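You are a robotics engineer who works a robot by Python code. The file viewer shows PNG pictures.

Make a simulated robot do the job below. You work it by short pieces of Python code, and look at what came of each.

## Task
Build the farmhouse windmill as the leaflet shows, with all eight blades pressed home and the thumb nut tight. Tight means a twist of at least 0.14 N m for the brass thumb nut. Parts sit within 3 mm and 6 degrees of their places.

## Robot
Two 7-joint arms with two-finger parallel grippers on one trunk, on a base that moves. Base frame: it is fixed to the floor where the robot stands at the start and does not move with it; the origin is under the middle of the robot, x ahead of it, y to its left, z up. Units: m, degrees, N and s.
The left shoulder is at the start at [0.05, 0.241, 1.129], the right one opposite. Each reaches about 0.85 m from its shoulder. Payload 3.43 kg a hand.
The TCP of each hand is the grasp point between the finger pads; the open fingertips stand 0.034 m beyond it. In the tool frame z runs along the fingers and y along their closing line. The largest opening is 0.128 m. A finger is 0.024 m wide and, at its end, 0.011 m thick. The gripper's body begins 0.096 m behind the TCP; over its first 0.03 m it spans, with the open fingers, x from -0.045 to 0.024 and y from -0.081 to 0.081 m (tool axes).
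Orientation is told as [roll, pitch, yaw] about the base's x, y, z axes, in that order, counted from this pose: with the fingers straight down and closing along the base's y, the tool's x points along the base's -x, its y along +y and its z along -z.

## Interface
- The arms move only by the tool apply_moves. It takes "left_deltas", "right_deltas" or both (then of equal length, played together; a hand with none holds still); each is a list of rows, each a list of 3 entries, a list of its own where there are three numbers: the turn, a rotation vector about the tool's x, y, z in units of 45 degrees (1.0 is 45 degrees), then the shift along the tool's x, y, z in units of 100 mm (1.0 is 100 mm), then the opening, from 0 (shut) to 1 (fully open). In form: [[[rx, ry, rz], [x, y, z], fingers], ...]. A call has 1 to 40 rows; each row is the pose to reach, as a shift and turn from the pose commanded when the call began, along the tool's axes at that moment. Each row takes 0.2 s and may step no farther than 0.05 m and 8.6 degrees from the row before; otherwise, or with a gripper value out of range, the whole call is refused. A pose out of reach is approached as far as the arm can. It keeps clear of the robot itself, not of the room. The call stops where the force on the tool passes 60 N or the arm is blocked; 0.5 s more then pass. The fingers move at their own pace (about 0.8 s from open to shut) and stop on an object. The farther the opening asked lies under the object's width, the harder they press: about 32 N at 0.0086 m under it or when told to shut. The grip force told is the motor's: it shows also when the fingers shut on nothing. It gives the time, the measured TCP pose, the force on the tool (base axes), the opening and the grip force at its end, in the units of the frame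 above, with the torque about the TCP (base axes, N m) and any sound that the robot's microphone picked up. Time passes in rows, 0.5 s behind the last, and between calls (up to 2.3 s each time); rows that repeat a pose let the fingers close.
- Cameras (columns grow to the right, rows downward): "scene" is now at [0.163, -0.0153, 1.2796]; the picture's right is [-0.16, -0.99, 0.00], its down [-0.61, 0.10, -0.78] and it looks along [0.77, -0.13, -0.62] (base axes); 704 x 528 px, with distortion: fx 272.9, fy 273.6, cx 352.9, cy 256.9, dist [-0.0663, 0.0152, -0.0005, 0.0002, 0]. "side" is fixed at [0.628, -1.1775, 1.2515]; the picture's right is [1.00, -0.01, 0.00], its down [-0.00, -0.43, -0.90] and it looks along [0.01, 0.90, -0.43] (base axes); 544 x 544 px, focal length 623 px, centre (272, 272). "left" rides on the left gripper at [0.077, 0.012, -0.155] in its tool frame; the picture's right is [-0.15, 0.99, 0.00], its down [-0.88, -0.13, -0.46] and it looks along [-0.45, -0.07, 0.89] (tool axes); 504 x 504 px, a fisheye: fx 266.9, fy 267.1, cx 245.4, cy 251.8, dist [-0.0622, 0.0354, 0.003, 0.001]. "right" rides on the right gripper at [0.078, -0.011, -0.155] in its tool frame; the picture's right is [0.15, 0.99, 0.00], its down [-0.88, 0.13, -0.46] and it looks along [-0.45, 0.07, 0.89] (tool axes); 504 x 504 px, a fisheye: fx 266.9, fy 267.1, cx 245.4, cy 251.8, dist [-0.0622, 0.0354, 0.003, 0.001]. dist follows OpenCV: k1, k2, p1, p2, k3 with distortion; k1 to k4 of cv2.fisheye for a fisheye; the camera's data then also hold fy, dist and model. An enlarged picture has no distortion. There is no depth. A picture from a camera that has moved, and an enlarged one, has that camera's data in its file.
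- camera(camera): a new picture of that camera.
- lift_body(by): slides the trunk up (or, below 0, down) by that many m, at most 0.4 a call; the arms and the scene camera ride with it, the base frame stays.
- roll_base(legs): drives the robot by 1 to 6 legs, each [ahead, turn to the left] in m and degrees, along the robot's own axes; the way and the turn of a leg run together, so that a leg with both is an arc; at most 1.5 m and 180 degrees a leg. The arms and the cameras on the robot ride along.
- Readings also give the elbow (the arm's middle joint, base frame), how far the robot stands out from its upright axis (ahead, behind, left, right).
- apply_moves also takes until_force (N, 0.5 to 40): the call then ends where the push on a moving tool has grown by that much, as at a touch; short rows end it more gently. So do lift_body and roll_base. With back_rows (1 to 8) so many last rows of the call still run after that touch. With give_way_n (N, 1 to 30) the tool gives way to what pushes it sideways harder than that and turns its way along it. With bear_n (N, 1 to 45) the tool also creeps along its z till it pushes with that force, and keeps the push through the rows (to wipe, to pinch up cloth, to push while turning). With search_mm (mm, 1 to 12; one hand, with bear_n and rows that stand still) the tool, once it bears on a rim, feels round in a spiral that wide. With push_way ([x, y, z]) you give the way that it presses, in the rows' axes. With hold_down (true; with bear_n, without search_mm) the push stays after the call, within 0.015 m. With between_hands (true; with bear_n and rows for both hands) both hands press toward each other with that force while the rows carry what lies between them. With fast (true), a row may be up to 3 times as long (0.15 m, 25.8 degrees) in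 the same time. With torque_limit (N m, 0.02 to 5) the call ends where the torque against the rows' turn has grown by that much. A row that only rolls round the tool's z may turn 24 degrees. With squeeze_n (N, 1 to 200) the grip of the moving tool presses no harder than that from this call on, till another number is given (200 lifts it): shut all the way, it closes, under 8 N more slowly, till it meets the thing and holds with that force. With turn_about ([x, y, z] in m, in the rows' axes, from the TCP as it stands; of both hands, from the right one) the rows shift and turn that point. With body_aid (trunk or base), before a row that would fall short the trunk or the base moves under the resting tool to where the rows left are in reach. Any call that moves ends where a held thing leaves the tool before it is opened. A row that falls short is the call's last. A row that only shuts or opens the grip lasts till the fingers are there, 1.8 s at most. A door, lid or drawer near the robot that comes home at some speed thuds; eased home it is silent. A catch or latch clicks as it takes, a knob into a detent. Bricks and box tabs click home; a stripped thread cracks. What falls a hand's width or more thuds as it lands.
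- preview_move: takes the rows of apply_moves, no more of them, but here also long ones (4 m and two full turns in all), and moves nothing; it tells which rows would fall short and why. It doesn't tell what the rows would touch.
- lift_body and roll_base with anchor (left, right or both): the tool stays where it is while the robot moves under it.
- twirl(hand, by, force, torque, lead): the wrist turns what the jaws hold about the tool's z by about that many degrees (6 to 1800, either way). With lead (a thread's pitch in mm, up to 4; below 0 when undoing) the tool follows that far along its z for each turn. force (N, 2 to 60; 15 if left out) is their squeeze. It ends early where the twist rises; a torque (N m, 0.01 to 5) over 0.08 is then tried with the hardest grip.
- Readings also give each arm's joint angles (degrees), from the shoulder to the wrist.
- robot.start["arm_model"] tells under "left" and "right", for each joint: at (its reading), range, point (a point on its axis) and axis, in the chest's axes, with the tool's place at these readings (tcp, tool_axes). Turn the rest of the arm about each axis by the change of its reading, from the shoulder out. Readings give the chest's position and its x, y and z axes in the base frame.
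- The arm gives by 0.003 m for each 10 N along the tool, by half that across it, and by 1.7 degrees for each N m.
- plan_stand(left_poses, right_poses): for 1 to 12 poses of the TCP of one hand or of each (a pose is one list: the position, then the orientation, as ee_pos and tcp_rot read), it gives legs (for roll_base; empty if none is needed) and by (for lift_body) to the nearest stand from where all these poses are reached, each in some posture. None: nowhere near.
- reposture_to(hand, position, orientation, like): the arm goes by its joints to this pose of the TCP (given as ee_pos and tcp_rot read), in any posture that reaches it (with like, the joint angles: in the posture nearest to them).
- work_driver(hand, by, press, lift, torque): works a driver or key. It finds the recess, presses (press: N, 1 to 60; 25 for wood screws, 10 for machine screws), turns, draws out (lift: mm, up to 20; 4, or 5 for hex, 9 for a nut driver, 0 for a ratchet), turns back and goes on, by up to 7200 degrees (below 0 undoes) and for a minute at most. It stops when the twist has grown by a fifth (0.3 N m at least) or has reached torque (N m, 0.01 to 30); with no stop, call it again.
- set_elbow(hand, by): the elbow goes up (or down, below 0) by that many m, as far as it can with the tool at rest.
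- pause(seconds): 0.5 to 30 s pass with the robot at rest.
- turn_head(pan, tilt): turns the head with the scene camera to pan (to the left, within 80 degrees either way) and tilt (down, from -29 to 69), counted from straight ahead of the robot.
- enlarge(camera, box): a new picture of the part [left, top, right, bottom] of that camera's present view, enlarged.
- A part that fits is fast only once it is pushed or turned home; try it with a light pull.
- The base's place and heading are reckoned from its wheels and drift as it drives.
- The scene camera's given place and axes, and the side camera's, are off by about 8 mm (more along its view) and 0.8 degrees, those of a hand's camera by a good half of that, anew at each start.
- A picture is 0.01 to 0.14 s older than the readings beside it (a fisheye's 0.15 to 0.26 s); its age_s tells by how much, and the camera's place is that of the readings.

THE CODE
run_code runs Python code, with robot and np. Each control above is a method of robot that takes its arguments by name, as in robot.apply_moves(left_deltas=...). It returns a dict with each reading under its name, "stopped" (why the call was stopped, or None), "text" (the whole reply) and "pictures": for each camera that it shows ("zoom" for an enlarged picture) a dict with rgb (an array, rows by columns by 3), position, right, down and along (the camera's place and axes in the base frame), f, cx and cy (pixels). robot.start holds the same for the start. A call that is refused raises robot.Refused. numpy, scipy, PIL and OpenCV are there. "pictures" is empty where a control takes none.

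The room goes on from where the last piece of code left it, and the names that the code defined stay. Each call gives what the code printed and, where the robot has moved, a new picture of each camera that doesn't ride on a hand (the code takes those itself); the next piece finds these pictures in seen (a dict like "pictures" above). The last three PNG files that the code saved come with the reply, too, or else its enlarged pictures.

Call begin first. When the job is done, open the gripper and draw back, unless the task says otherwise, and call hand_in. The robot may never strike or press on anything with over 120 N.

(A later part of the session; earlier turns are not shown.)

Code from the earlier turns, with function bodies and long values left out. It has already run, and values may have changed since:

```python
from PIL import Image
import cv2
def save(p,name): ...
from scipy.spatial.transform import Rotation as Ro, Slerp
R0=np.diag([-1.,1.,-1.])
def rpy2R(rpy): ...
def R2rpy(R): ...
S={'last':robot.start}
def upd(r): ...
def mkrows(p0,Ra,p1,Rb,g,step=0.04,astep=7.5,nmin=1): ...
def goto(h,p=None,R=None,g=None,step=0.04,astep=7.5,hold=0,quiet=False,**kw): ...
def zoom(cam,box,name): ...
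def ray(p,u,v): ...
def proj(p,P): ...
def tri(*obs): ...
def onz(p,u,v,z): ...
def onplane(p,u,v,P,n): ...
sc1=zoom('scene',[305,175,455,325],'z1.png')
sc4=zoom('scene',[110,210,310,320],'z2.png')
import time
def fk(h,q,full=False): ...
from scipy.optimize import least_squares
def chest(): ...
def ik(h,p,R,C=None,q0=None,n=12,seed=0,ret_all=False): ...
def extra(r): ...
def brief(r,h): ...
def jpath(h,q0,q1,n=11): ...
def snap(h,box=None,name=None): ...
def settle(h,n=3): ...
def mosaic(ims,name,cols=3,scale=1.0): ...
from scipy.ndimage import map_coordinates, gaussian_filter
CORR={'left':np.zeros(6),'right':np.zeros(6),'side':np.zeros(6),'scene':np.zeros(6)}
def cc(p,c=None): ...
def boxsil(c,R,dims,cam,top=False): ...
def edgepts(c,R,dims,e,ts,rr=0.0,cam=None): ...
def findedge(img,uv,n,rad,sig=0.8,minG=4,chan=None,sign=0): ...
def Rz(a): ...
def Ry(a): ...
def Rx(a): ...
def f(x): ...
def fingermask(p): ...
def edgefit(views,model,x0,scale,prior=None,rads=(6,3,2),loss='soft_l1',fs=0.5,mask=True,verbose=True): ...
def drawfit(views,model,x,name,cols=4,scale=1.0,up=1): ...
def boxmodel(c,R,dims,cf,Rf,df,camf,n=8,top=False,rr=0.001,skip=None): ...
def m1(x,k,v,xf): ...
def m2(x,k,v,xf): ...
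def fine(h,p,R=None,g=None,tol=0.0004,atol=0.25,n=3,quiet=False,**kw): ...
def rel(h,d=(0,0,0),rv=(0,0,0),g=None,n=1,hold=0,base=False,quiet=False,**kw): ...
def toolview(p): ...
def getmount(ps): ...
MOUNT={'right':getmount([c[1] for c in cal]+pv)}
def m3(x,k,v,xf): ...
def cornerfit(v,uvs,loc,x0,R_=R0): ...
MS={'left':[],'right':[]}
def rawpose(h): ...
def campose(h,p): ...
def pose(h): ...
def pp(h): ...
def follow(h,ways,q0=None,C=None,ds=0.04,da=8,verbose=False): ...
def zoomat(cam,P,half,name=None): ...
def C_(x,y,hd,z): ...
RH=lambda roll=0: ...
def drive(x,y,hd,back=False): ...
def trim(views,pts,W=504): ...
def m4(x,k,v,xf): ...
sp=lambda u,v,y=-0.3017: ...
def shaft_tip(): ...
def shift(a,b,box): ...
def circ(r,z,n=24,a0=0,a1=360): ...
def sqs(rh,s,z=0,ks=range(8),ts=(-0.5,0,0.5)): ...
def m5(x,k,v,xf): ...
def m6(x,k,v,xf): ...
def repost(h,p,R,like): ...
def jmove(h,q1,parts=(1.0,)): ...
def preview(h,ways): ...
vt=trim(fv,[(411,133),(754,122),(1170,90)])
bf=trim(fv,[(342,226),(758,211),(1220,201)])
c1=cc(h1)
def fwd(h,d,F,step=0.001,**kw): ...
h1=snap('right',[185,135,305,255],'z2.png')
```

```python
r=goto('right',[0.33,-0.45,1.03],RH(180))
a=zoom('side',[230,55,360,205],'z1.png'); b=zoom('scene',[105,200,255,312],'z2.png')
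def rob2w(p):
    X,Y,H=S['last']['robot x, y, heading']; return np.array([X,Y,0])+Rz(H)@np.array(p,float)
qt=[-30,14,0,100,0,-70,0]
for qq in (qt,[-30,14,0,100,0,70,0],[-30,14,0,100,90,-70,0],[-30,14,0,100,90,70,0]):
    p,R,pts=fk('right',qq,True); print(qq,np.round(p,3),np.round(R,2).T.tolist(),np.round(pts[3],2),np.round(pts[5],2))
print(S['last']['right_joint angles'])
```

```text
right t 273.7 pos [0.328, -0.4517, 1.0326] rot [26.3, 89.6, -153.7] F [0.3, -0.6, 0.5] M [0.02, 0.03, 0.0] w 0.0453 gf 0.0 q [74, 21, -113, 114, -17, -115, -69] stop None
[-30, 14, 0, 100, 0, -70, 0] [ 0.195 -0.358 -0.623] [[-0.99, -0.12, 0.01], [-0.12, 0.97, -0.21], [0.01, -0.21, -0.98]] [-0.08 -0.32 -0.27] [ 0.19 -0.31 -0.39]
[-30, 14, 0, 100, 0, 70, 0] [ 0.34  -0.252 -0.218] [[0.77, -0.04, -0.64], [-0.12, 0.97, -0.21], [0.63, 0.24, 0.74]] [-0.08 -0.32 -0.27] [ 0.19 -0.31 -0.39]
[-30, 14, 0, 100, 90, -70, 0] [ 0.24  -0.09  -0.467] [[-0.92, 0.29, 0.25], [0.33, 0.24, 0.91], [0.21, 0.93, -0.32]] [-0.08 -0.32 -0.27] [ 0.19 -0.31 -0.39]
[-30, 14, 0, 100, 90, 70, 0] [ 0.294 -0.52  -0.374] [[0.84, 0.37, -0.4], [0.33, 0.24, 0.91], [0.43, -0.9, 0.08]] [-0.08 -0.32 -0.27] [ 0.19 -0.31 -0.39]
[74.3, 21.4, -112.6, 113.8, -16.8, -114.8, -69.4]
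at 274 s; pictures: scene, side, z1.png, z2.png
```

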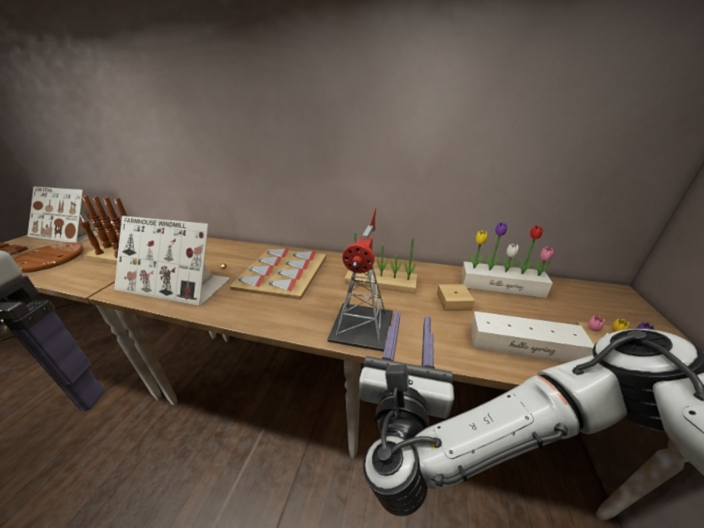

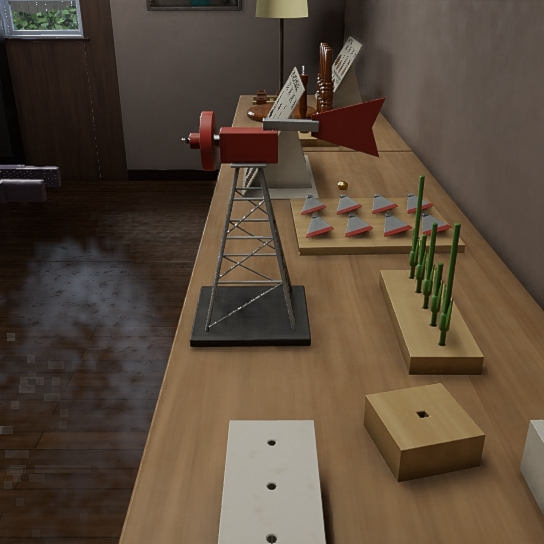

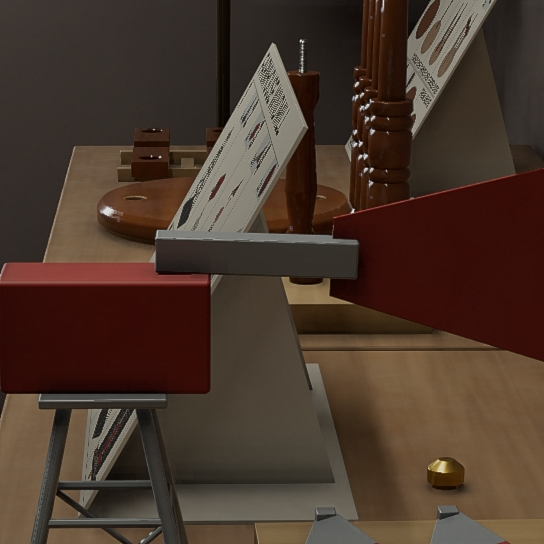

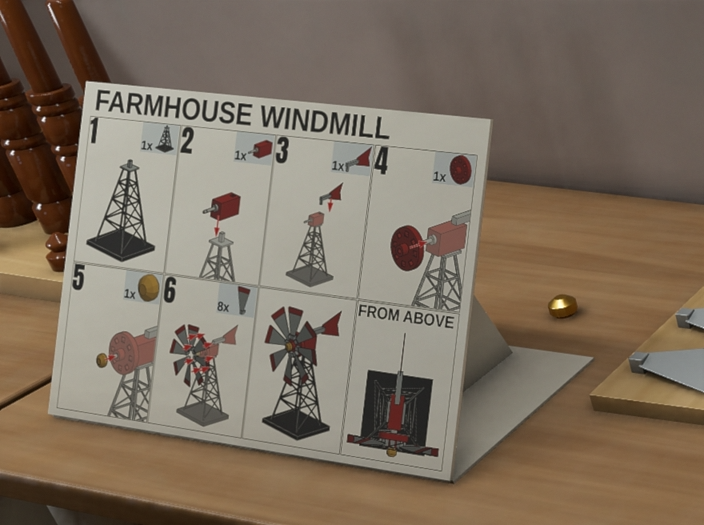

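```python
print('top right',tri((a,306,127),(b,491,120)),'top left',tri((a,274,44),(b,86,82)),'bot right',tri((a,80,512),(b,451,481)),'foot back',tri((a,357,519),(b,593,356)),'nut',tri((a,446,470),(b,563,304)))
jpath('right',S['last']['right_joint angles'],qt,6)
try:
    r=jmove('right',qt,(0.34,0.67,1.0))
except robot.Refused as e: print('refused',e)
print(S['last']['stands out'])
```

```text
top right (array([0.7162, 0.2953, 1.0083]), [0.0064, 0.0064]) top left (array([0.7151, 0.7236, 1.0039]), [0.007, 0.007]) bot right (array([0.5645, 0.2937, 0.7506]), [0.0101, 0.0101]) foot back (array([0.7556, 0.2946, 0.7465]), [0.0077, 0.0077]) nut (array([0.8251, 0.3771, 0.7537]), [0.0092, 0.0092])
[ 0.329 -0.453  1.032] [ 0.2  -0.71  1.14] [ 0.96 -0.29 -0.  ]
[ 0.301 -0.423  0.949] [ 0.16 -0.72  1.05] [ 0.89 -0.25 -0.38]
[ 0.279 -0.431  0.865] [ 0.09 -0.73  0.98] [ 0.71 -0.2  -0.68]
[ 0.25  -0.489  0.77 ] [-0.   -0.75  0.93] [ 0.48 -0.15 -0.86]
[ 0.189 -0.603  0.67 ] [-0.1  -0.78  0.93] [ 0.25 -0.15 -0.96]
[ 0.076 -0.772  0.602] [-0.2  -0.81  0.95] [ 0.01 -0.21 -0.98]
right t 275.5 pos [0.2862, -0.4248, 0.8917] rot [-45.4, 31.4, 118.0] F [-0.4, 0.1, 0.5] M [0.0, -0.02, 0.01] w 0.0453 gf 0.0 q [38, 19, -74, 109, -12, -100, -46] stop None
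right t 277.3 pos [0.2341, -0.5211, 0.7363] rot [-24.9, -3.7, 79.5] F [0.1, 0.5, 0.1] M [-0.01, -0.02, -0.01] w 0.0453 gf 0.0 q [4, 16, -37, 104, -6, -84, -23] stop None
right t 279.2 pos [0.0754, -0.7717, 0.6028] rot [-11.9, 0.5, 23.7] F [-0.1, 0.5, 1.1] M [0.01, -0.02, -0.01] w 0.0453 gf 0.1 q [-30, 15, 0, 100, 0, -70, 1] stop None
[0.393, 0.28, 0.6, 0.403]
at 279 s; pictures: scene, side
```

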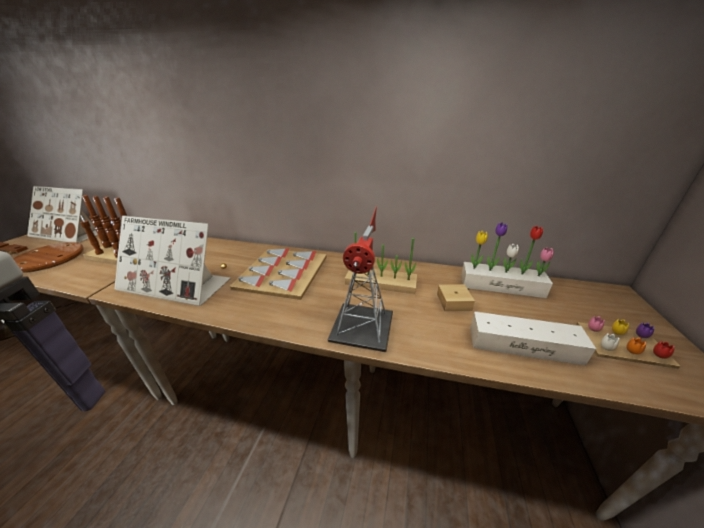

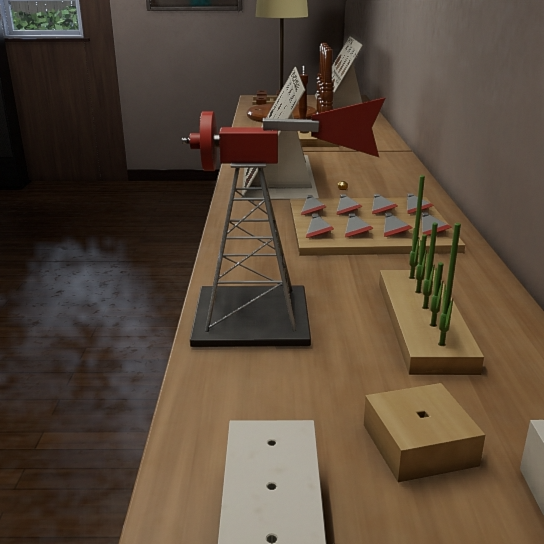

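```python
qt=[-48,10,0,105,0,-58,0]
p,R,pts=fk('right',qt,True); print(np.round(p,3),np.round(pts[3],2))
try: r=jmove('right',qt)
except robot.Refused as e: print('refused',e)
r=rel('right',g=0.0,hold=1)
r=goto('left',rob2w([0.38,0.25,1.15]),None)
r=drive(0.0,0.25,0)
r=upd(robot.turn_head(pan=0,tilt=35))
```

```text
[ 0.074 -0.313 -0.634] [-0.16 -0.3  -0.22]
right t 280.5 pos [-0.0528, -0.762, 0.5918] rot [-6.7, 1.4, 23.7] F [0.4, -0.4, 0.2] M [0.02, 0.04, 0.0] w 0.0453 gf 0.2 q [-48, 10, 0, 105, 0, -58, 1] stop None
right t 281.7 pos [-0.0527, -0.7619, 0.5919] rot [-6.7, 1.3, 23.9] F [-0.1, -0.3, -0.1] M [0.0, 0.01, -0.02] w 0.0 gf 25.3 q [-48, 10, 0, 105, 0, -58, 1] stop None
left t 282.8 pos [0.0824, -0.1387, 1.1474] rot [0.0, 0.0, 16.8] F [-0.4, 0.6, 0.0] M [0.0, 0.0, 0.0] w 0.1279 gf 0.1 q [138, 53, -118, 114, -60, 91, -126] stop None
[[0.0, 57.09980643122975], [0.7677109937990989, 0.0], [0.0, -73.89980643122976]] -> [-0.0355, 0.2645, 0.2] None [] [0.429, 0.28, 0.548, 0.367]
at 294 s; pictures: scene, side
```

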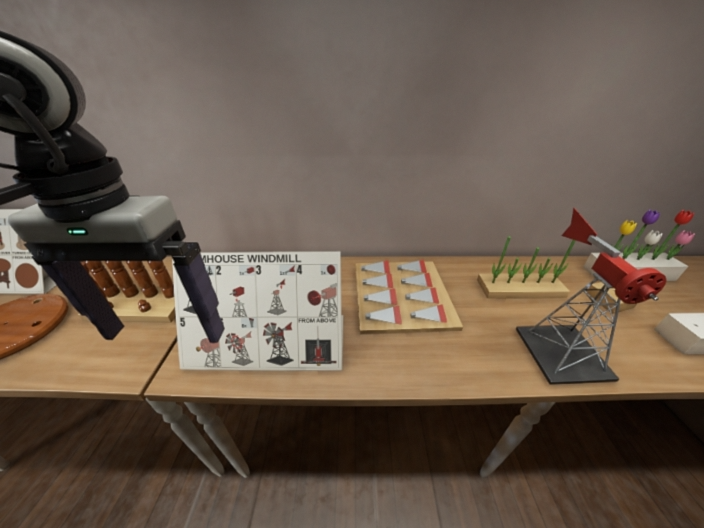

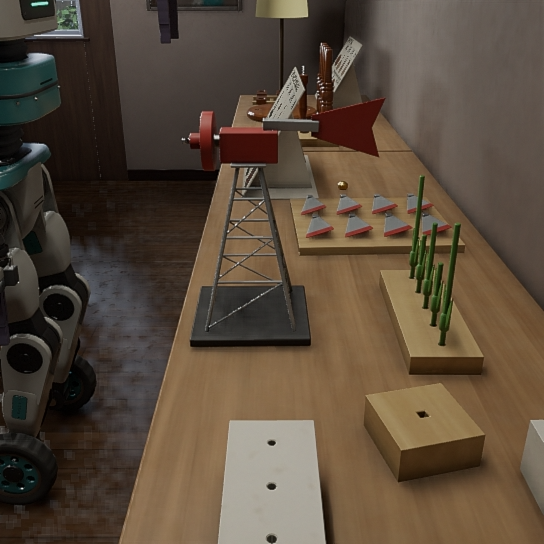

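```python
LC=np.array([0.64,0.50,0.885])
def aim(pitch,yaw,roll): return Rz(yaw)@Ry(-pitch)@Rz(roll)@R0
ways=[]
for pit,yw,rl,ds in [(20,0,-90,0.24),(35,0,-170,0.2),(50,-30,-130,0.19),(45,-35,-70,0.2),(35,0,-20,0.19),(35,25,-60,0.2),(40,30,-140,0.19),(45,0,-100,0.16),(15,0,-150,0.22)]:
    R=aim(pit,yw,rl); ways.append((LC-R[:,2]*ds,R))
_=follow('left',ways,verbose=True,ds=0.08,da=15)
_=preview('left',ways[:4])
n_=np.array([-0.86,0,0.51])
print([round(float((w[0]+w[1][:,2]*0.034-LC)@n_),3) for w in ways])
```

```text
(np.float64(0.0), np.float64(92.1), array([ 139,   29, -147,  112, -108,   44, -172]), array([0.21, 0.64, 1.43]))
(np.float64(0.0), np.float64(183.3), array([ 133,    5, -147,  134, -138,   72, -172]), array([0.25, 0.52, 1.43]))
(np.float64(0.0), np.float64(177.9), array([ 118,   38, -147,  122, -164,   58, -172]), array([0.24, 0.69, 1.33]))
(np.float64(0.0), np.float64(138.0), array([ 120,   68, -147,  106, -164,    2, -172]), array([0.13, 0.78, 1.28]))
(np.float64(0.0), np.float64(46.1), array([ 116,   49, -121,  110, -112,   57, -131]), array([0.21, 0.73, 1.31]))
(np.float64(29.1), np.float64(0.0), array([ 113,   31, -117,  102, -109,   75, -140]), array([0.27, 0.65, 1.33]))
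(np.float64(0.0), np.float64(48.8), array([ 129,    7, -147,  113, -118,   58, -172]), array([0.26, 0.53, 1.41]))
(np.float64(0.0), np.float64(23.0), array([ 124,   39, -147,  118, -143,   45, -172]), array([0.23, 0.69, 1.35]))
(np.float64(0.0), np.float64(194.4), array([ 123,   38, -147,   95, -164,    1, -172]), array([0.23, 0.68, 1.35]))
left hand would fall short: row 1, 2, 3, 4 (row 1: joint 7 at its end (1 is at the shoulder); short by 0.105 m and 45.0 degrees; another posture of the arm reaches the last pose; with body_aid the robot looks for a place from which the rows are in reach)
[0.159, 0.151, 0.14, 0.143, 0.142, 0.144, 0.136, 0.122, 0.133]
at 294 s; pictures: scene, side
```

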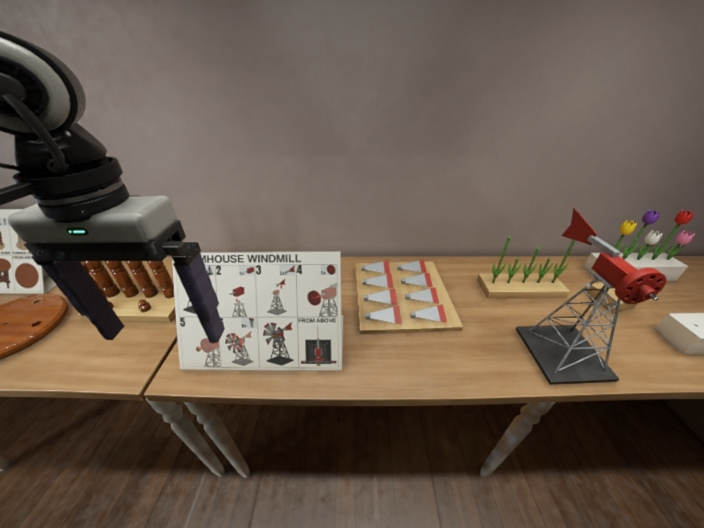

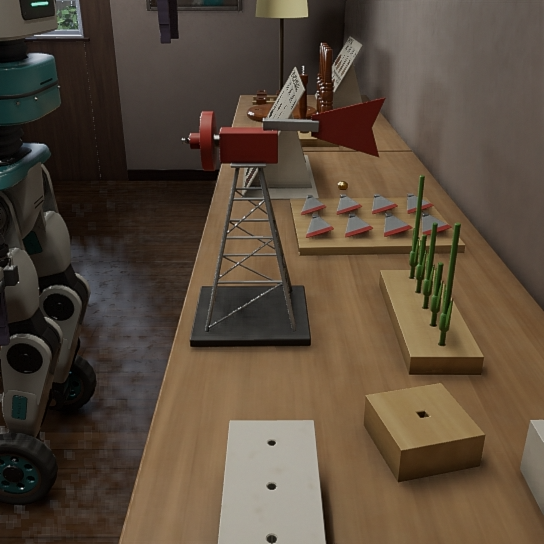

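```python
ways=[]
for pit,yw,rl,ds in [(20,0,0,0.23),(30,25,60,0.2),(40,30,130,0.19),(15,0,170,0.21),(35,0,180,0.18),(45,0,100,0.16),(35,0,30,0.18),(45,-30,70,0.2),(50,-35,150,0.19)]:
    R=aim(pit,yw,rl); ways.append((LC-R[:,2]*ds,R))
_=follow('left',ways,verbose=True,ds=0.08,da=15)
lcal=[]
for P_,R in ways:
    r=goto('left',P_,R,hold=3)
    lcal.append(snap('left',[110,60,400,350]))
mosaic(lcal,'m.png',5,0.6)
```

```text
(np.float64(28.5), np.float64(0.0), array([ 120,   38, -118,   85,  -79,   69, -137]), array([0.24, 0.68, 1.35]))
(np.float64(26.0), np.float64(0.0), array([ 117,   29, -120,   95,  -99,   71,  -28]), array([0.27, 0.64, 1.34]))
(np.float64(22.1), np.float64(0.0), array([  94,   30,  -98,  102, -127,   93,   53]), array([0.29, 0.64, 1.24]))
(np.float64(25.6), np.float64(0.0), array([ 96,  35, -83,  72, -98,  89,  26]), array([0.28, 0.66, 1.26]))
(np.float64(34.5), np.float64(0.0), array([  85,   53,  -84,  109, -122,   74,   59]), array([0.22, 0.74, 1.21]))
(np.float64(23.9), np.float64(0.0), array([  90,   56, -102,  117, -140,   62,   -3]), array([0.2 , 0.75, 1.22]))
(np.float64(28.0), np.float64(0.0), array([ 111,   50, -116,  109, -114,   59,  -82]), array([0.22, 0.73, 1.29]))
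(np.float64(32.0), np.float64(0.0), array([ 105,   74, -113,  108,  -92,   35, -106]), array([0.11, 0.8 , 1.24]))
(np.float64(34.2), np.float64(0.0), array([  99,   77, -113,  103,  -77,   27,  -48]), array([0.1 , 0.8 , 1.23]))
left t 295.5 pos [0.5601, 0.4976, 1.1059] rot [0.2, -20.0, 0.1] F [-0.3, 0.3, 0.7] M [0.03, 0.01, 0.0] w 0.1279 gf 0.1 q [120, 38, -118, 85, -80, 69, -136] stop None
left t 298.6 pos [0.5502, 0.4589, 1.0554] rot [-26.6, -14.6, 88.4] F [0.3, -0.3, 0.4] M [-0.02, 0.03, 0.01] w 0.1279 gf 0.0 q [120, 27, -126, 95, -96, 66, -28] stop None
left t 301.3 pos [0.5333, 0.4377, 1.0291] rot [-32.4, 24.4, 152.7] F [1.0, 0.2, -0.4] M [0.0, -0.01, 0.01] w 0.1279 gf 0.0 q [115, 23, -124, 102, -111, 74, 63] stop None
left t 303.0 pos [0.5876, 0.5016, 1.0907] rot [-2.7, 14.6, 169.6] F [0.4, -0.9, 0.2] M [-0.06, -0.02, 0.01] w 0.1279 gf 0.1 q [112, 32, -112, 70, -78, 76, 25] stop None
left t 304.5 pos [0.5371, 0.4981, 1.0313] rot [0.0, 35.4, -179.8] F [-0.1, 1.0, -0.1] M [0.03, 0.05, -0.02] w 0.1279 gf 0.0 q [114, 48, -121, 109, -113, 56, 70] stop None
left t 307.4 pos [0.5256, 0.5013, 0.9974] rot [-44.4, 7.1, 97.0] F [-0.2, -1.2, -0.4] M [0.0, 0.01, 0.0] w 0.1279 gf 0.1 q [108, 52, -125, 117, -139, 54, 7] stop None
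left t 310.1 pos [0.5373, 0.5005, 1.0309] rot [-19.2, -29.8, 35.0] F [-0.1, -0.5, -0.3] M [-0.03, 0.02, 0.04] w 0.1279 gf 0.0 q [117, 47, -125, 108, -111, 54, -80] stop None
left t 311.6 pos [0.5183, 0.5698, 1.0285] rot [-43.2, -13.9, 45.7] F [-0.6, 0.5, -0.5] M [0.0, 0.0, -0.03] w 0.1279 gf 0.0 q [112, 74, -121, 108, -90, 34, -106] stop None
left t 314.5 pos [0.5196, 0.5826, 1.0064] rot [-30.7, 41.7, 103.3] F [-0.1, 0.5, 0.3] M [0.0, -0.01, -0.03] w 0.1279 gf 0.1 q [108, 76, -123, 104, -74, 25, -49] stop None
at 315 s; pictures: scene, side, m.png
```

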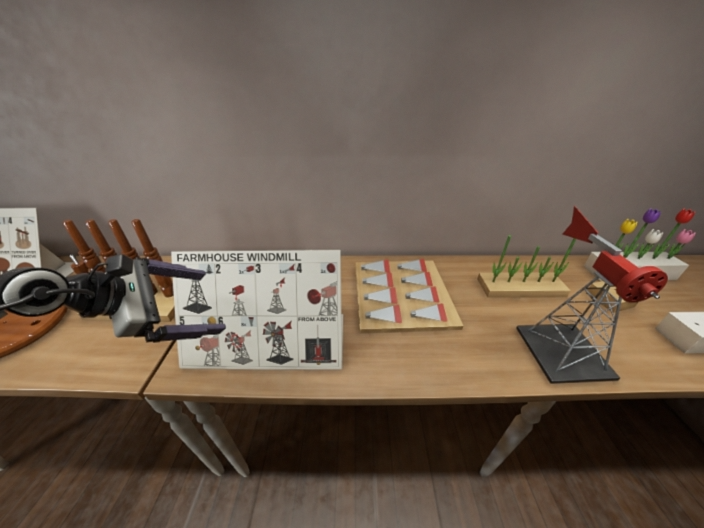

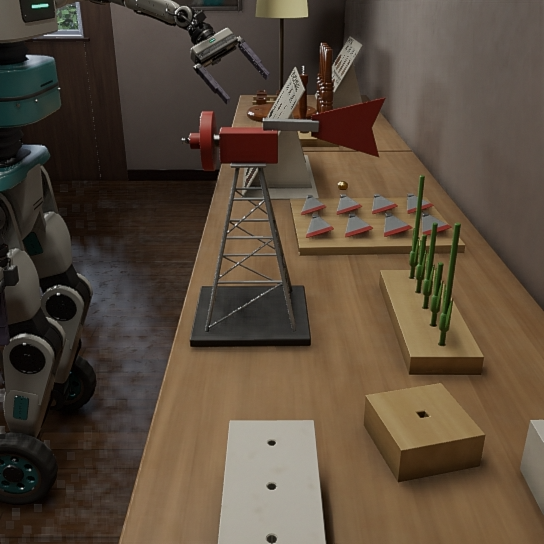

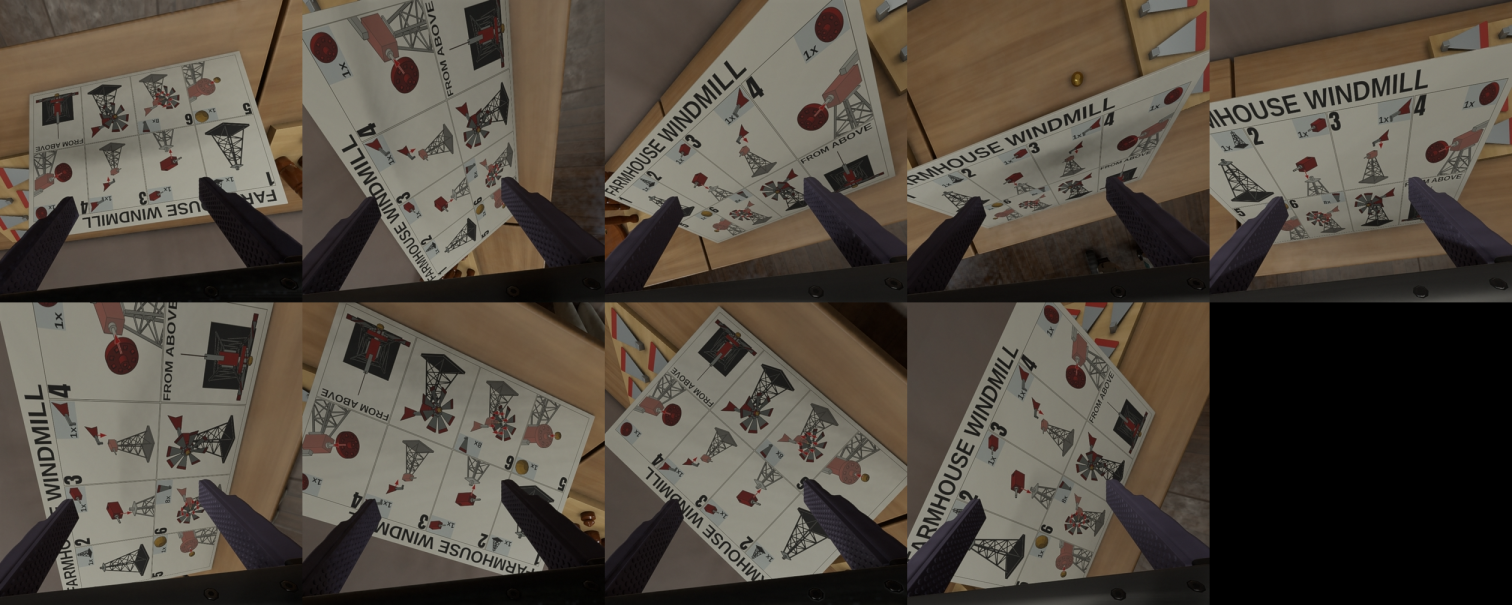

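```python
def rays(cam,uv):
    uv=np.atleast_2d(uv); d=cam['along'][None]+((uv[:,0]-cam['cx'])/cam['f'])[:,None]*cam['right']+((uv[:,1]-cam['cy'])/cam['f'])[:,None]*cam['down']
    return d/np.linalg.norm(d,axis=1)[:,None]
def planehit(cam,uv,P,n):
    d=rays(cam,uv); t=((P-cam['position'])@n)/(d@n); return cam['position']+d*t[:,None]
ex=np.array([0,-1.,0]); ey=-np.array([0.152,0,0.258]); ey/=np.linalg.norm(ey); nn=np.cross(ex,ey); 
def rectify(cam,O,ex,ey,W,H,res):
    u,v=np.meshgrid((np.arange(W)-W/2)*res,(np.arange(H)-H/2)*res); P=O+u[...,None]*ex+v[...,None]*ey
    uv=proj(cam,P.reshape(-1,3)).reshape(H,W,2).astype(np.float32)
    return cv2.remap(cam['rgb'].astype(np.uint8),uv[...,0],uv[...,1],cv2.INTER_CUBIC),uv
sift=cv2.SIFT_create(contrastThreshold=0.02); feats=[]
for v in lcal:
    im,uv=rectify(v,LC,ex,ey,760,560,0.0006); g=cv2.cvtColor(im,cv2.COLOR_RGB2GRAY)
    kp,de=sift.detectAndCompute(g,None); xy=np.array([k.pt for k in kp])-0.25
    feats.append((xy,de,proj(v,LC+((xy[:,0]-380)*0.0006)[:,None]*ex+((xy[:,1]-280)*0.0006)[:,None]*ey)))
M=[]
for i in range(9):
    for j in range(i+1,9):
        ms=cv2.BFMatcher().knnMatch(feats[i][1],feats[j][1],k=2); g=[(a.queryIdx,a.trainIdx) for a,b in ms if a.distance<0.7*b.distance]
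        g=np.array([m for m in g if np.linalg.norm(feats[i][0][m[0]]-feats[j][0][m[1]])<70])
        if len(g)<15: continue
        Hh,inl=cv2.findHomography(feats[i][0][g[:,0]],feats[j][0][g[:,1]],cv2.RANSAC,1.2); g=g[inl[:,0]>0][:120]
        M.append((i,j,feats[i][2][g[:,0]],feats[j][2][g[:,1]]))
print(len(M),sum(len(m[2]) for m in M))
def posenoise(p,e):
    """shift/turn the picture's camera about the TCP"""
    q=dict(p); R=Ro.from_rotvec(np.radians(e[3:])).as_matrix(); tp=p['tp']
    q['position']=tp+R@(p['position']-tp)+e[:3]/1000
    for k in('right','down','along'): q[k]=R@p[k]
    return q
def f(x):
    n=Ro.from_rotvec(np.radians(x[7]*ex+x[8]*ey)).as_matrix()@nn; P=LC+nn*x[6]/1000
    cams=[posenoise(cc(v,x[:6]),x[9+6*k:15+6*k]) for k,v in enumerate(lcal)]
    res=[((planehit(cams[i],a,P,n)-planehit(cams[j],b,P,n))*1000/0.35/2).ravel() for i,j,a,b in M]
    e=x[9:].reshape(-1,6)/np.array([.6,.6,.6,.07,.07,.07])
    return np.concatenate(res+[e.ravel(),x[:3]/4,x[3:6]/.5])
s=least_squares(f,np.zeros(9+54)); x=s.x; print(np.round(x[:9],2)); print(np.round(x[9:].reshape(-1,6),2)); print(np.std(s.fun))
print('sd',np.round(np.sqrt(np.diag(np.linalg.inv(s.jac.T@s.jac)))[:9],2))
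CORR['left']=x[:6].copy()
ts=np.array([m[0] for m in MS['left']]); print(len(ts),ts.mean(0),ts.std(0))
MOUNT['left']=(ts.mean(0),Ro.from_matrix([m[1] for m in MS['left']]).mean().as_matrix()); print(MOUNT['left'])
ts=np.array([m[0] for m in MS['right']]); print(len(ts),ts.mean(0),ts.std(0))
r=goto('left',LC+[-0.02,-0.1,-0.04]-aim(55,0,180)[:,2]*0.14,aim(55,0,180),hold=3)
n=Ro.from_rotvec(np.radians(x[7]*ex+x[8]*ey)).as_matrix()@nn; P=LC+nn*x[6]/1000
e1=ex-n*(ex@n); e1/=np.linalg.norm(e1); e2=np.cross(n,e1)
for nm,(a_,b_) in (('z1.png',(0.04,0.075)),('z2.png',(0.145,0.075)),('z3.png',(0.145,-0.04))):
    O=P+a_*e1+b_*e2; v=zoomat('left',O,55); im,_=rectify(cc(v),O,e1,e2,520,620,0.00022); Image.fromarray(np.clip(im*1.5,0,255).astype(np.uint8)).save(nm)
```

```text
30 3548
[  2.6   -4.52  10.96  -0.18  -0.04   0.24 -38.12   0.52  -1.02]
[[-0.35  0.07 -1.22  0.04  0.14 -0.04]
 [ 0.09  0.14 -0.99 -0.01 -0.07  0.15]
 [-1.45 -0.14 -0.39  0.08  0.05 -0.07]
 [ 0.46 -1.02  0.11 -0.09  0.13 -0.13]
 [ 0.48  0.92  0.41  0.01 -0.14  0.  ]
 [-0.6  -0.23  0.22 -0.03 -0.02  0.06]
 [ 0.89  0.37  0.67  0.03 -0.07 -0.03]
 [ 0.34 -0.2   0.64  0.   -0.04  0.02]
 [ 0.13  0.1   0.55 -0.07 -0.    0.07]]
0.21525022931460397
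sd [0.3  0.75 2.63 0.03 0.05 0.09 0.7  0.04 0.06]
13 [ 0.07744081  0.01106467 -0.15507209] [0.00098925 0.00094045 0.00078079]
(array([ 0.07744081,  0.01106467, -0.15507209]), array([[-1.45747524e-01, -8.80670261e-01, -4.50752206e-01],
       [ 9.89321812e-01, -1.29692760e-01, -6.64991705e-02],
       [ 1.04544351e-04, -4.55631079e-01,  8.90168697e-01]]))
96 [ 0.07756002 -0.01142237 -0.15549261] [0.00095664 0.00098767 0.0007946 ]
left t 316.8 pos [0.5084, 0.4593, 0.9502] rot [-13.9, 53.9, 151.6] F [-0.6, -0.3, 0.4] M [0.0, 0.03, 0.03] w 0.1279 gf 0.1 q [35, 52, -53, 121, -164, 59, 45] stop None left hand out of reach, approached as far as the arm can: row 6 (row 6: joint 5 at its end (1 is at the shoulder); short by 0.015 m and 4.0 degrees)
at 317 s; pictures: scene, side, z1.png, z2.png, z3.png
```

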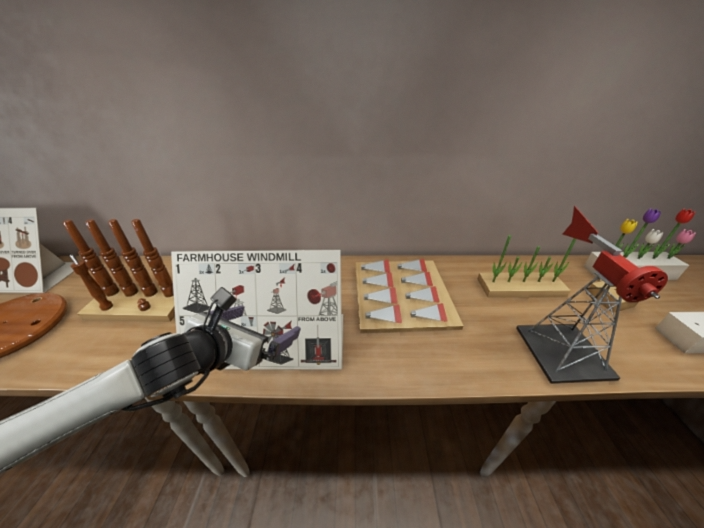

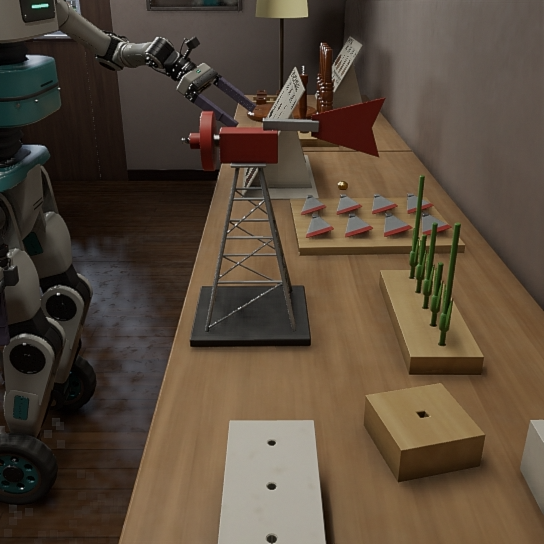

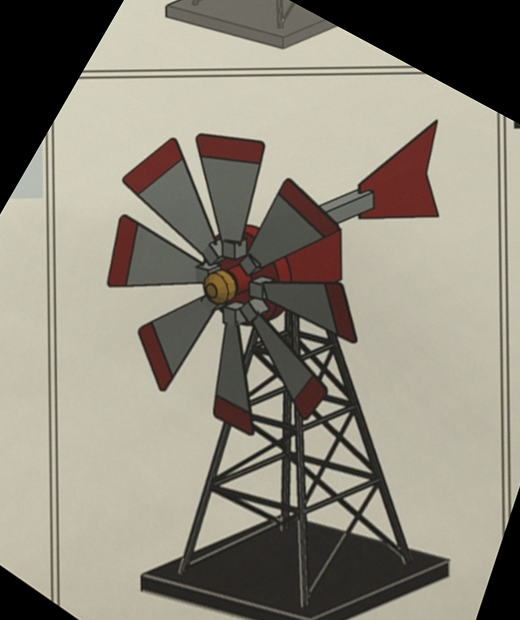

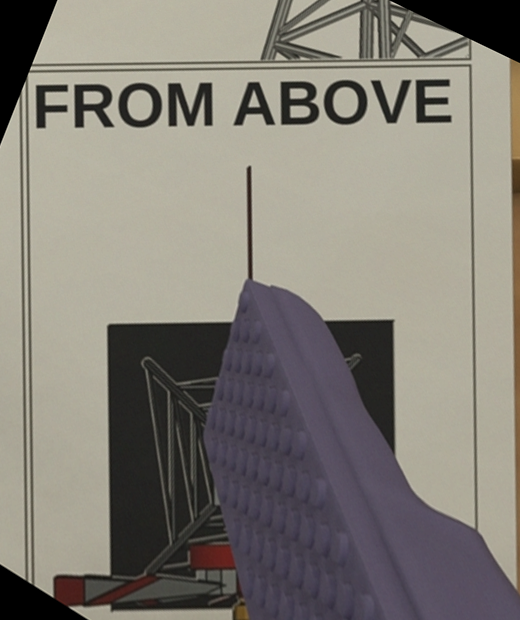

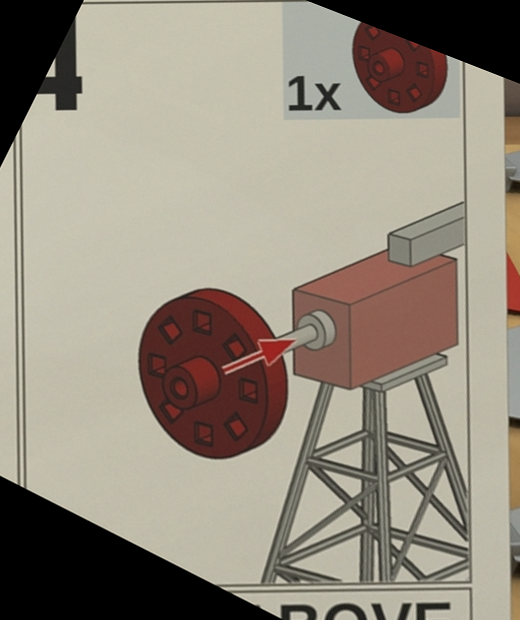

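```python
MOUNT['right']=(ts.mean(0),Ro.from_matrix([m[1] for m in MS['right']]).mean().as_matrix())
r=goto('left',[0.44,0.55,1.06],aim(50,-35,150))
sc=snap('scene')
b1=zoom('scene',[500,300,640,405],'z1.png'); b2=zoom('scene',[345,245,475,342],'z2.png')
print('old base',[onz(sc1,*u,0.775) for u in [(570,425),(343,497),(255,328)]])
print('old tray',[onz(sc4,*u,0.776) for u in [(653,316),(587,114),(230,425),(275,173)]])
```

```text
left t 318.5 pos [0.4398, 0.5523, 1.0552] rot [-31.2, 41.8, 102.7] F [-0.3, -0.5, 0.0] M [0.03, -0.03, -0.01] w 0.1279 gf 0.1 q [48, 90, -51, 125, -92, 37, -30] stop None
old base [array([ 0.502 , -0.3919,  0.775 ]), array([ 0.4995, -0.2161,  0.775 ]), array([ 0.6727, -0.2176,  0.775 ])]
old tray [array([ 0.6765, -0.0599,  0.776 ]), array([ 0.9888, -0.0506,  0.776 ]), array([0.671 , 0.2339, 0.776 ]), array([0.9849, 0.2383, 0.776 ])]
at 319 s; pictures: scene, side, z1.png, z2.png
```

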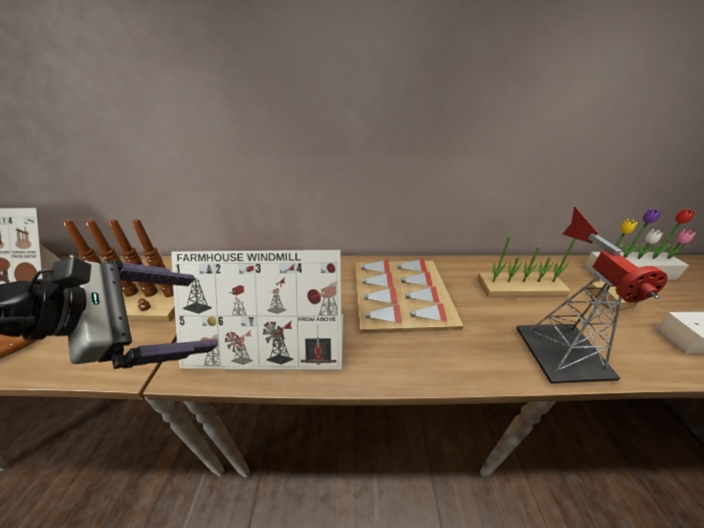

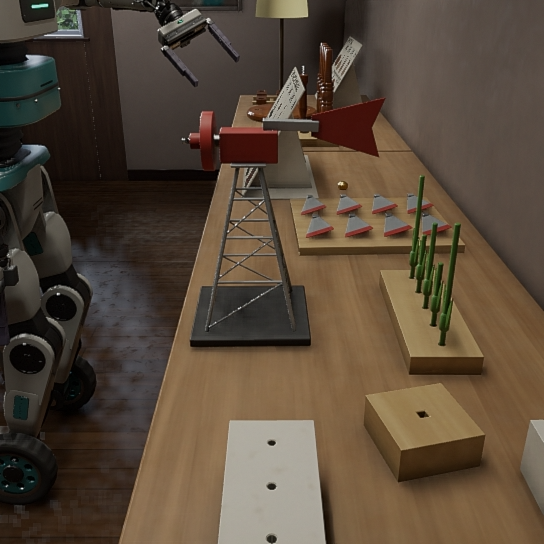

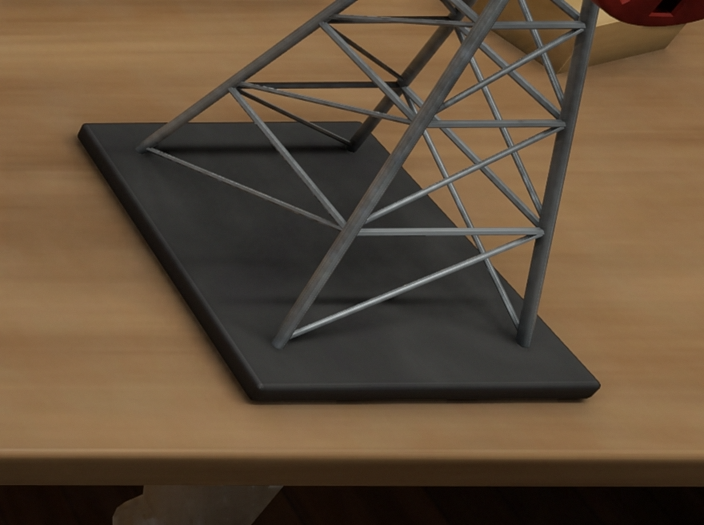

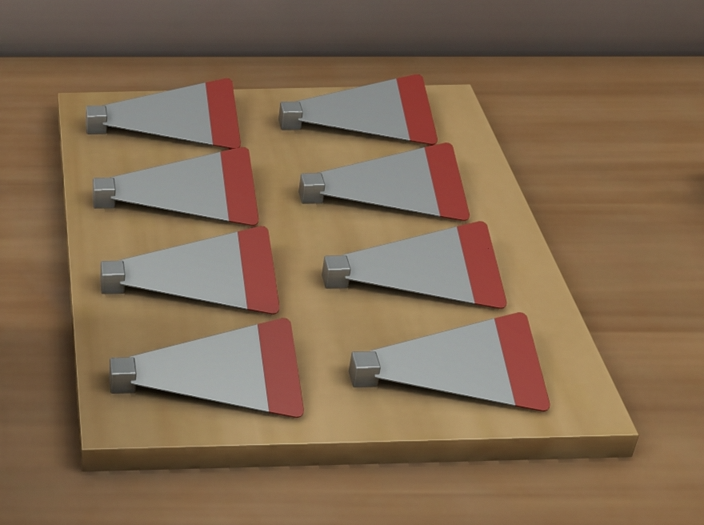

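```python
for v in (sc1,sc4,b1,b2): v['cam']='scene'
TW=np.array([0.6025,-0.3017,0]); RT=Rz(0.25)
def W2O(W,P): return np.atleast_2d(P)@Rz(W[2]).T+np.array([W[0],W[1],0])
def trayc(t): return np.array([[0,0,0],[t[3],0,0],[0,t[4],0],[t[3],t[4],0]])@Rz(t[2]).T+np.array([t[0],t[1],t[5]])
def f(x):
    c=x[:6];W=x[6:9];t=x[9:15]; res=[]
    B=np.array([[-.09,-.09,.775],[-.09,.09,.775],[.09,.09,.775]])@RT.T+TW
    Pl=np.array([[-.025,-.025,1.019],[-.025,.025,1.019],[.025,.025,1.019]])@RT.T+TW
    res.append(proj(cc(sc1,c),B)-[(571,424),(343,496),(255,327)])
    res.append(proj(cc(sc1,c),Pl)-[(499,91),(424,106),(386,68)])
    res.append(proj(cc(sc4,c),trayc(t))-[(653,316),(587,114),(230,425),(275,173)])
    res.append((proj(cc(b1,c),W2O(W,B))-[(602,384),(260,386),(84,123)])*0.6)
    res.append((proj(cc(b2,c),W2O(W,trayc(t)))-[(638,435),(470,85),(82,450),(58,93)])*0.6)
    return np.r_[np.concatenate(res).ravel(),c[:3]/8,c[3:]/0.8,(t[5]-0.777)/0.002,(t[0]-0.6932)/0.002,(t[1]+0.05)/0.002]
s=least_squares(f,np.r_[np.zeros(9),0.693,-0.05,1,0.33,0.3,0.776],x_scale=[1]*6+[1e-3,1e-3,1,1e-3,1e-3,1,1e-3,1e-3,1e-3]); print(np.round(s.x,4)); print(np.round(s.fun,1))
CORR['scene']=s.x[:6].copy(); WT=s.x[6:9].copy(); TRAY=s.x[9:15].copy()
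def O2W(W,P): return (np.atleast_2d(P)-np.array([W[0],W[1],0]))@Rz(W[2])
print('robot in world',O2W(WT,np.r_[S['last']['robot x, y, heading'][:2],0]))
bl=[(122,362),(112,265),(104,181),(96,108),(365,356),(337,259),(312,176),(290,105)]
BL=O2W(WT,np.array([onz(cc(b2),*u,0.790) for u in bl])); print(np.round(BL,4))
```

```text
[-5.6537e+00  4.7400e+00 -9.0129e+00  1.0984e+00 -3.6810e-01 -5.0500e-02
 -3.1600e-02 -6.9000e-03  4.7460e-01  6.9240e-01 -5.0100e-02  1.6654e+00
  3.3170e-01  3.0050e-01  7.7560e-01]
[ 1.6  0.9  0.3 -2.7 -2.4 -0.7  0.8  0.9 -0.1  0.  -0.4  1.4 -0.6  0.2
  0.9 -0.5 -0.2  0.3 -0.1  0.3  1.2  0.2  0.   0.7 -1.9 -1.   0.3 -0.3
 -0.5 -0.1  0.6 -0.4 -0.1  0.2 -0.7  0.6 -1.1  1.4 -0.5 -0.1 -0.7 -0.4
 -0.1]
robot in world [[-0.00169066  0.27135621  0.        ]]
[[0.7336 0.2274 0.79  ]
 [0.8141 0.2295 0.79  ]
 [0.8953 0.2312 0.79  ]
 [0.9767 0.2337 0.79  ]
 [0.7374 0.0909 0.79  ]
 [0.8187 0.0928 0.79  ]
 [0.8997 0.0952 0.79  ]
 [0.9795 0.098  0.79  ]]
at 319 s; pictures: none, as the robot has not moved
```

```python
def wp(P): return W2O(WT,np.array(P,float))[0]          # world point -> base frame
def wR(R):
    R=np.array(R,float); R=rpy2R(R) if R.shape==(3,) else R
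    return Rz(WT[2])@R
def robw():
    X,Y,H=S['last']['robot x, y, heading']; p=O2W(WT,[X,Y,0])[0]; return np.array([p[0],p[1],H-WT[2]])
def poly_edges(C,n=10,m=0.08):
    P=[];T=[]
    for a,b in C:
        a=np.array(a);b=np.array(b)
        for t in np.linspace(m,1-m,n): P.append(a+(b-a)*t);T.append((b-a)/np.linalg.norm(b-a))
    return np.array(P),np.array(T)
def room_edges(camw):
    P=[];T=[]
    for c,R,d in ((TW+[0,0,0.7675],RT,[0.18,0.18,0.015]),(trayc(TRAY).mean(0)-[0,0,0.008],Rz(TRAY[2]),[TRAY[3],TRAY[4],0.016])):
        p,t=boxmodel(c,R,d,c,R,d,camw,n=14,skip=lambda e:e[0]==2,rr=0.0005); P.append(p);T.append(t)
    return np.concatenate(P),np.concatenate(T)
def Wfrom(d):
    """shift of the room by d=(dx,dy,deg) about the work spot"""
    c=wp([0.7,-0.1,0]); t=Rz(d[2])@(np.array([WT[0],WT[1],0])-c)+c+[d[0],d[1],0]
    return np.array([t[0],t[1],WT[2]+d[2]])
def locate(show=None,rng=0.05,arng=3):
    global WT
    cam0=snap('scene'); camw=O2W(WT,cc(cam0)['position'])[0]; P,T=room_edges(camw)
    uv=proj(cc(cam0),W2O(WT,P)); x0,y0=np.maximum(uv.min(0)-30,0); x1,y1=np.minimum(uv.max(0)+30,[704,528])
    v=snap('scene',[int(x0),int(y0),int(x1),int(y1)]); cam=cc(v)
    im=v['rgb'].astype(np.float32); L=np.log(im[...,1]+12)
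    gx=gaussian_filter(L,1.5,order=(0,1)); gy=gaussian_filter(L,1.5,order=(1,0))
    best=[]
    for a in np.arange(-arng,arng+.01,0.5):
        Pa=W2O(Wfrom([0,0,a]),P); tv=proj(cam,Pa+1e-4*T@Rz(WT[2]+a).T)-proj(cam,Pa); tv/=np.linalg.norm(tv,axis=1)[:,None]
        g=np.arange(-rng,rng+1e-6,0.003); D=np.array([(i,j,0) for i in g for j in g])
        u=proj(cam,(Pa[None]+D[:,None]).reshape(-1,3)); 
        sx=map_coordinates(gx,[u[:,1],u[:,0]],order=1).reshape(len(D),-1); sy=map_coordinates(gy,[u[:,1],u[:,0]],order=1).reshape(len(D),-1)
        sc_=np.minimum(np.abs(-sx*tv[:,1]+sy*tv[:,0]),0.05).mean(1); i=np.argmax(sc_); best.append((sc_[i],D[i,0],D[i,1],a))
    b=max(best)
    def mm(x,k,v,xf):
        W=Wfrom(x); return cam,W2O(W,P),T@Rz(W[2]).T,dict(sig=0.8,minG=2)
    x=edgefit([v],mm,b[1:],[1e-3,1e-3,.2],rads=(3,2),verbose=False)
    res=np.median(np.abs(S['fit'].fun)); n=len(S['fit'].fun)
    if show: drawfit([v],mm,x,show,1)
    ok=b[0]>0.02 and res<0.8
    if ok: WT=Wfrom(x)
    print('locate score %.3f res %.2f n %d/%d shift'%(b[0],res,n,len(P)),np.round(x,4),'robot',np.round(robw(),3),'OK' if ok else 'FAILED')
    return ok
def legs(L,**kw):
    r=upd(robot.roll_base(legs=[[float(a),float(b)] for a,b in L],**kw))
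    if r['stopped'] or extra(r): print('DRIVE',r['stopped'],extra(r))
    if r['stopped']: raise RuntimeError('drive stopped')
    return r
wrap=lambda t:(t+180)%360-180
def turn_to(hd,tol=1.0):
    for i in range(3):
        e=wrap(hd-robw()[2])
        if abs(e)<tol: break
        legs([[0,e]])
def drive(x,y,hd,back=False):
    X,Y,H=robw(); d=np.hypot(x-X,y-Y)
    if d>0.015:
        turn_to(np.degrees(np.arctan2(y-Y,x-X))+(180 if back else 0))
        X,Y,H=robw(); legs([[(x-X)*np.cos(np.radians(H))+(y-Y)*np.sin(np.radians(H)),0]])
    if hd is not None: turn_to(hd,1.5)
    print('drove to',np.round(robw(),3))
t=time.time(); locate('z1.png'); print(time.time()-t)
CP=C_(0.25,0.0,-30,1.15); CI=C_(-0.25,-0.25,-20,1.15)
qc=ik('left',CP[0]*[1,1,0]+Rz(-30)@[0.42,0.2,1.05],rpy2R([0,0,-90]),C=CP,q0=[120,40,-110,100,105,-90,0],n=1); print(qc)
print('pick'); _=follow('left',[([x,y,z],[0,0,-88]) for x,y,z in [(0.737,0.09,0.95),(0.737,0.09,0.815),(0.98,0.098,0.815),(0.98,0.098,0.88),(0.977,0.234,0.88),(0.977,0.234,0.815),(0.734,0.227,0.815)]],q0=qc[1],C=CP,verbose=True,ds=0.1)
print('insert'); _=follow('left',[([0.40,-0.28,1.05],RH(90))]+[([0.45,-0.30,1.05],RH(a)) for a in (90,135,180,225,270,315,225,135,45,0)],q0=qc[1],C=CI,verbose=True,ds=0.1,da=15)
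jpath('left',S['last']['left_joint angles'],qc[1],9)
```

```text
locate score 0.048 res 0.62 n 111/112 shift [ 1.000e-04 -5.000e-04  2.126e-01] robot [-0.     0.275 -0.387] OK
4.308858394622803
(np.float64(20.7), array([ 118.,   46., -100.,  107.,  112.,  -94.,    0.]), array([0.695, 0.262, 1.256]))
pick
(np.float64(23.5), np.float64(0.0), array([ 112,   72, -108,  120,   97,  -89,  -10]), array([0.65, 0.38, 1.19]))
(np.float64(23.6), np.float64(0.0), array([  96,   69, -116,  118,   82,  -70,   -8]), array([0.67, 0.36, 1.15]))
(np.float64(33.1), np.float64(0.0), array([  86,   42, -106,   44,  102,  -75,  -57]), array([0.72, 0.23, 1.13]))
(np.float64(33.5), np.float64(0.0), array([  93,   44, -106,   48,  101,  -81,  -55]), array([0.72, 0.24, 1.16]))
(np.float64(33.4), np.float64(0.0), array([  94,   60, -106,   52,   99,  -82,  -67]), array([0.69, 0.32, 1.16]))
(np.float64(41.1), np.float64(0.0), array([  86,   57, -106,   48,  102,  -74,  -69]), array([0.7 , 0.31, 1.13]))
(np.float64(23.6), np.float64(0.0), array([  87,   95, -107,  120,   80,  -73,  -31]), array([0.56, 0.46, 1.14]))
insert
(np.float64(13.4), np.float64(0.0), array([ 110,   21, -134,  109,   14,  -96,   40]), array([ 0.18, -0.05,  1.24]))
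(np.float64(14.8), np.float64(0.0), array([ 107,   19, -132,   97,   13,  -87,   37]), array([ 0.18, -0.06,  1.23]))
(np.float64(7.3), np.float64(0.0), array([ 112,   14, -140,   97,   19,  -85,   -1]), array([ 0.17, -0.08,  1.25]))
(np.float64(2.1), np.float64(0.0), array([ 115,   10, -145,   97,   23,  -84,  -42]), array([ 0.16, -0.1 ,  1.27]))
(np.float64(0.0), np.float64(0.0), array([ 116,    8, -147,   97,   24,  -83,  -85]), array([ 0.16, -0.1 ,  1.27]))
(np.float64(0.0), np.float64(0.0), array([ 116,    8, -147,   97,   24,  -83, -130]), array([ 0.16, -0.1 ,  1.27]))
(np.float64(0.0), np.float64(8.8), array([ 116,    8, -147,   97,   23,  -84, -172]), array([ 0.16, -0.11,  1.27]))
(np.float64(4.1), np.float64(0.0), array([  98,   25, -119,   97,    4,  -89, -109]), array([ 0.19, -0.03,  1.18]))
(np.float64(25.9), np.float64(0.0), array([ 78,  30, -92,  97, -12, -88, -38]), array([ 0.18, -0.  ,  1.09]))
(np.float64(28.0), np.float64(0.0), array([ 59,  27, -67,  97, -26, -82,  35]), array([ 0.15, -0.01,  1.01]))
(np.float64(34.1), np.float64(0.0), array([ 50,  22, -55,  97, -32, -77,  72]), array([ 0.13, -0.02,  0.97]))
[0.441 0.552 1.056] [0.03 0.81 1.22] [ 0.63 -0.44 -0.64]
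[0.465 0.478 1.142] [0.06 0.81 1.21] [ 0.65 -0.7  -0.3 ]
[0.5   0.461 1.228] [0.09 0.8  1.2 ] [ 0.72 -0.69  0.03]
[0.545 0.478 1.275] [0.12 0.79 1.2 ] [ 0.83 -0.52  0.17]
[0.585 0.496 1.267] [0.15 0.78 1.21] [ 0.94 -0.34  0.06]
[0.598 0.496 1.218] [0.18 0.77 1.23] [ 0.94 -0.22 -0.25]
[0.565 0.48  1.158] [0.2  0.75 1.26] [ 0.77 -0.16 -0.61]
[0.487 0.464 1.118] [0.21 0.73 1.29] [ 0.43 -0.11 -0.9 ]
[0.383 0.459 1.121] [0.22 0.71 1.33] [-0.01 -0.01 -1.  ]
at 319 s; pictures: z1.png
```

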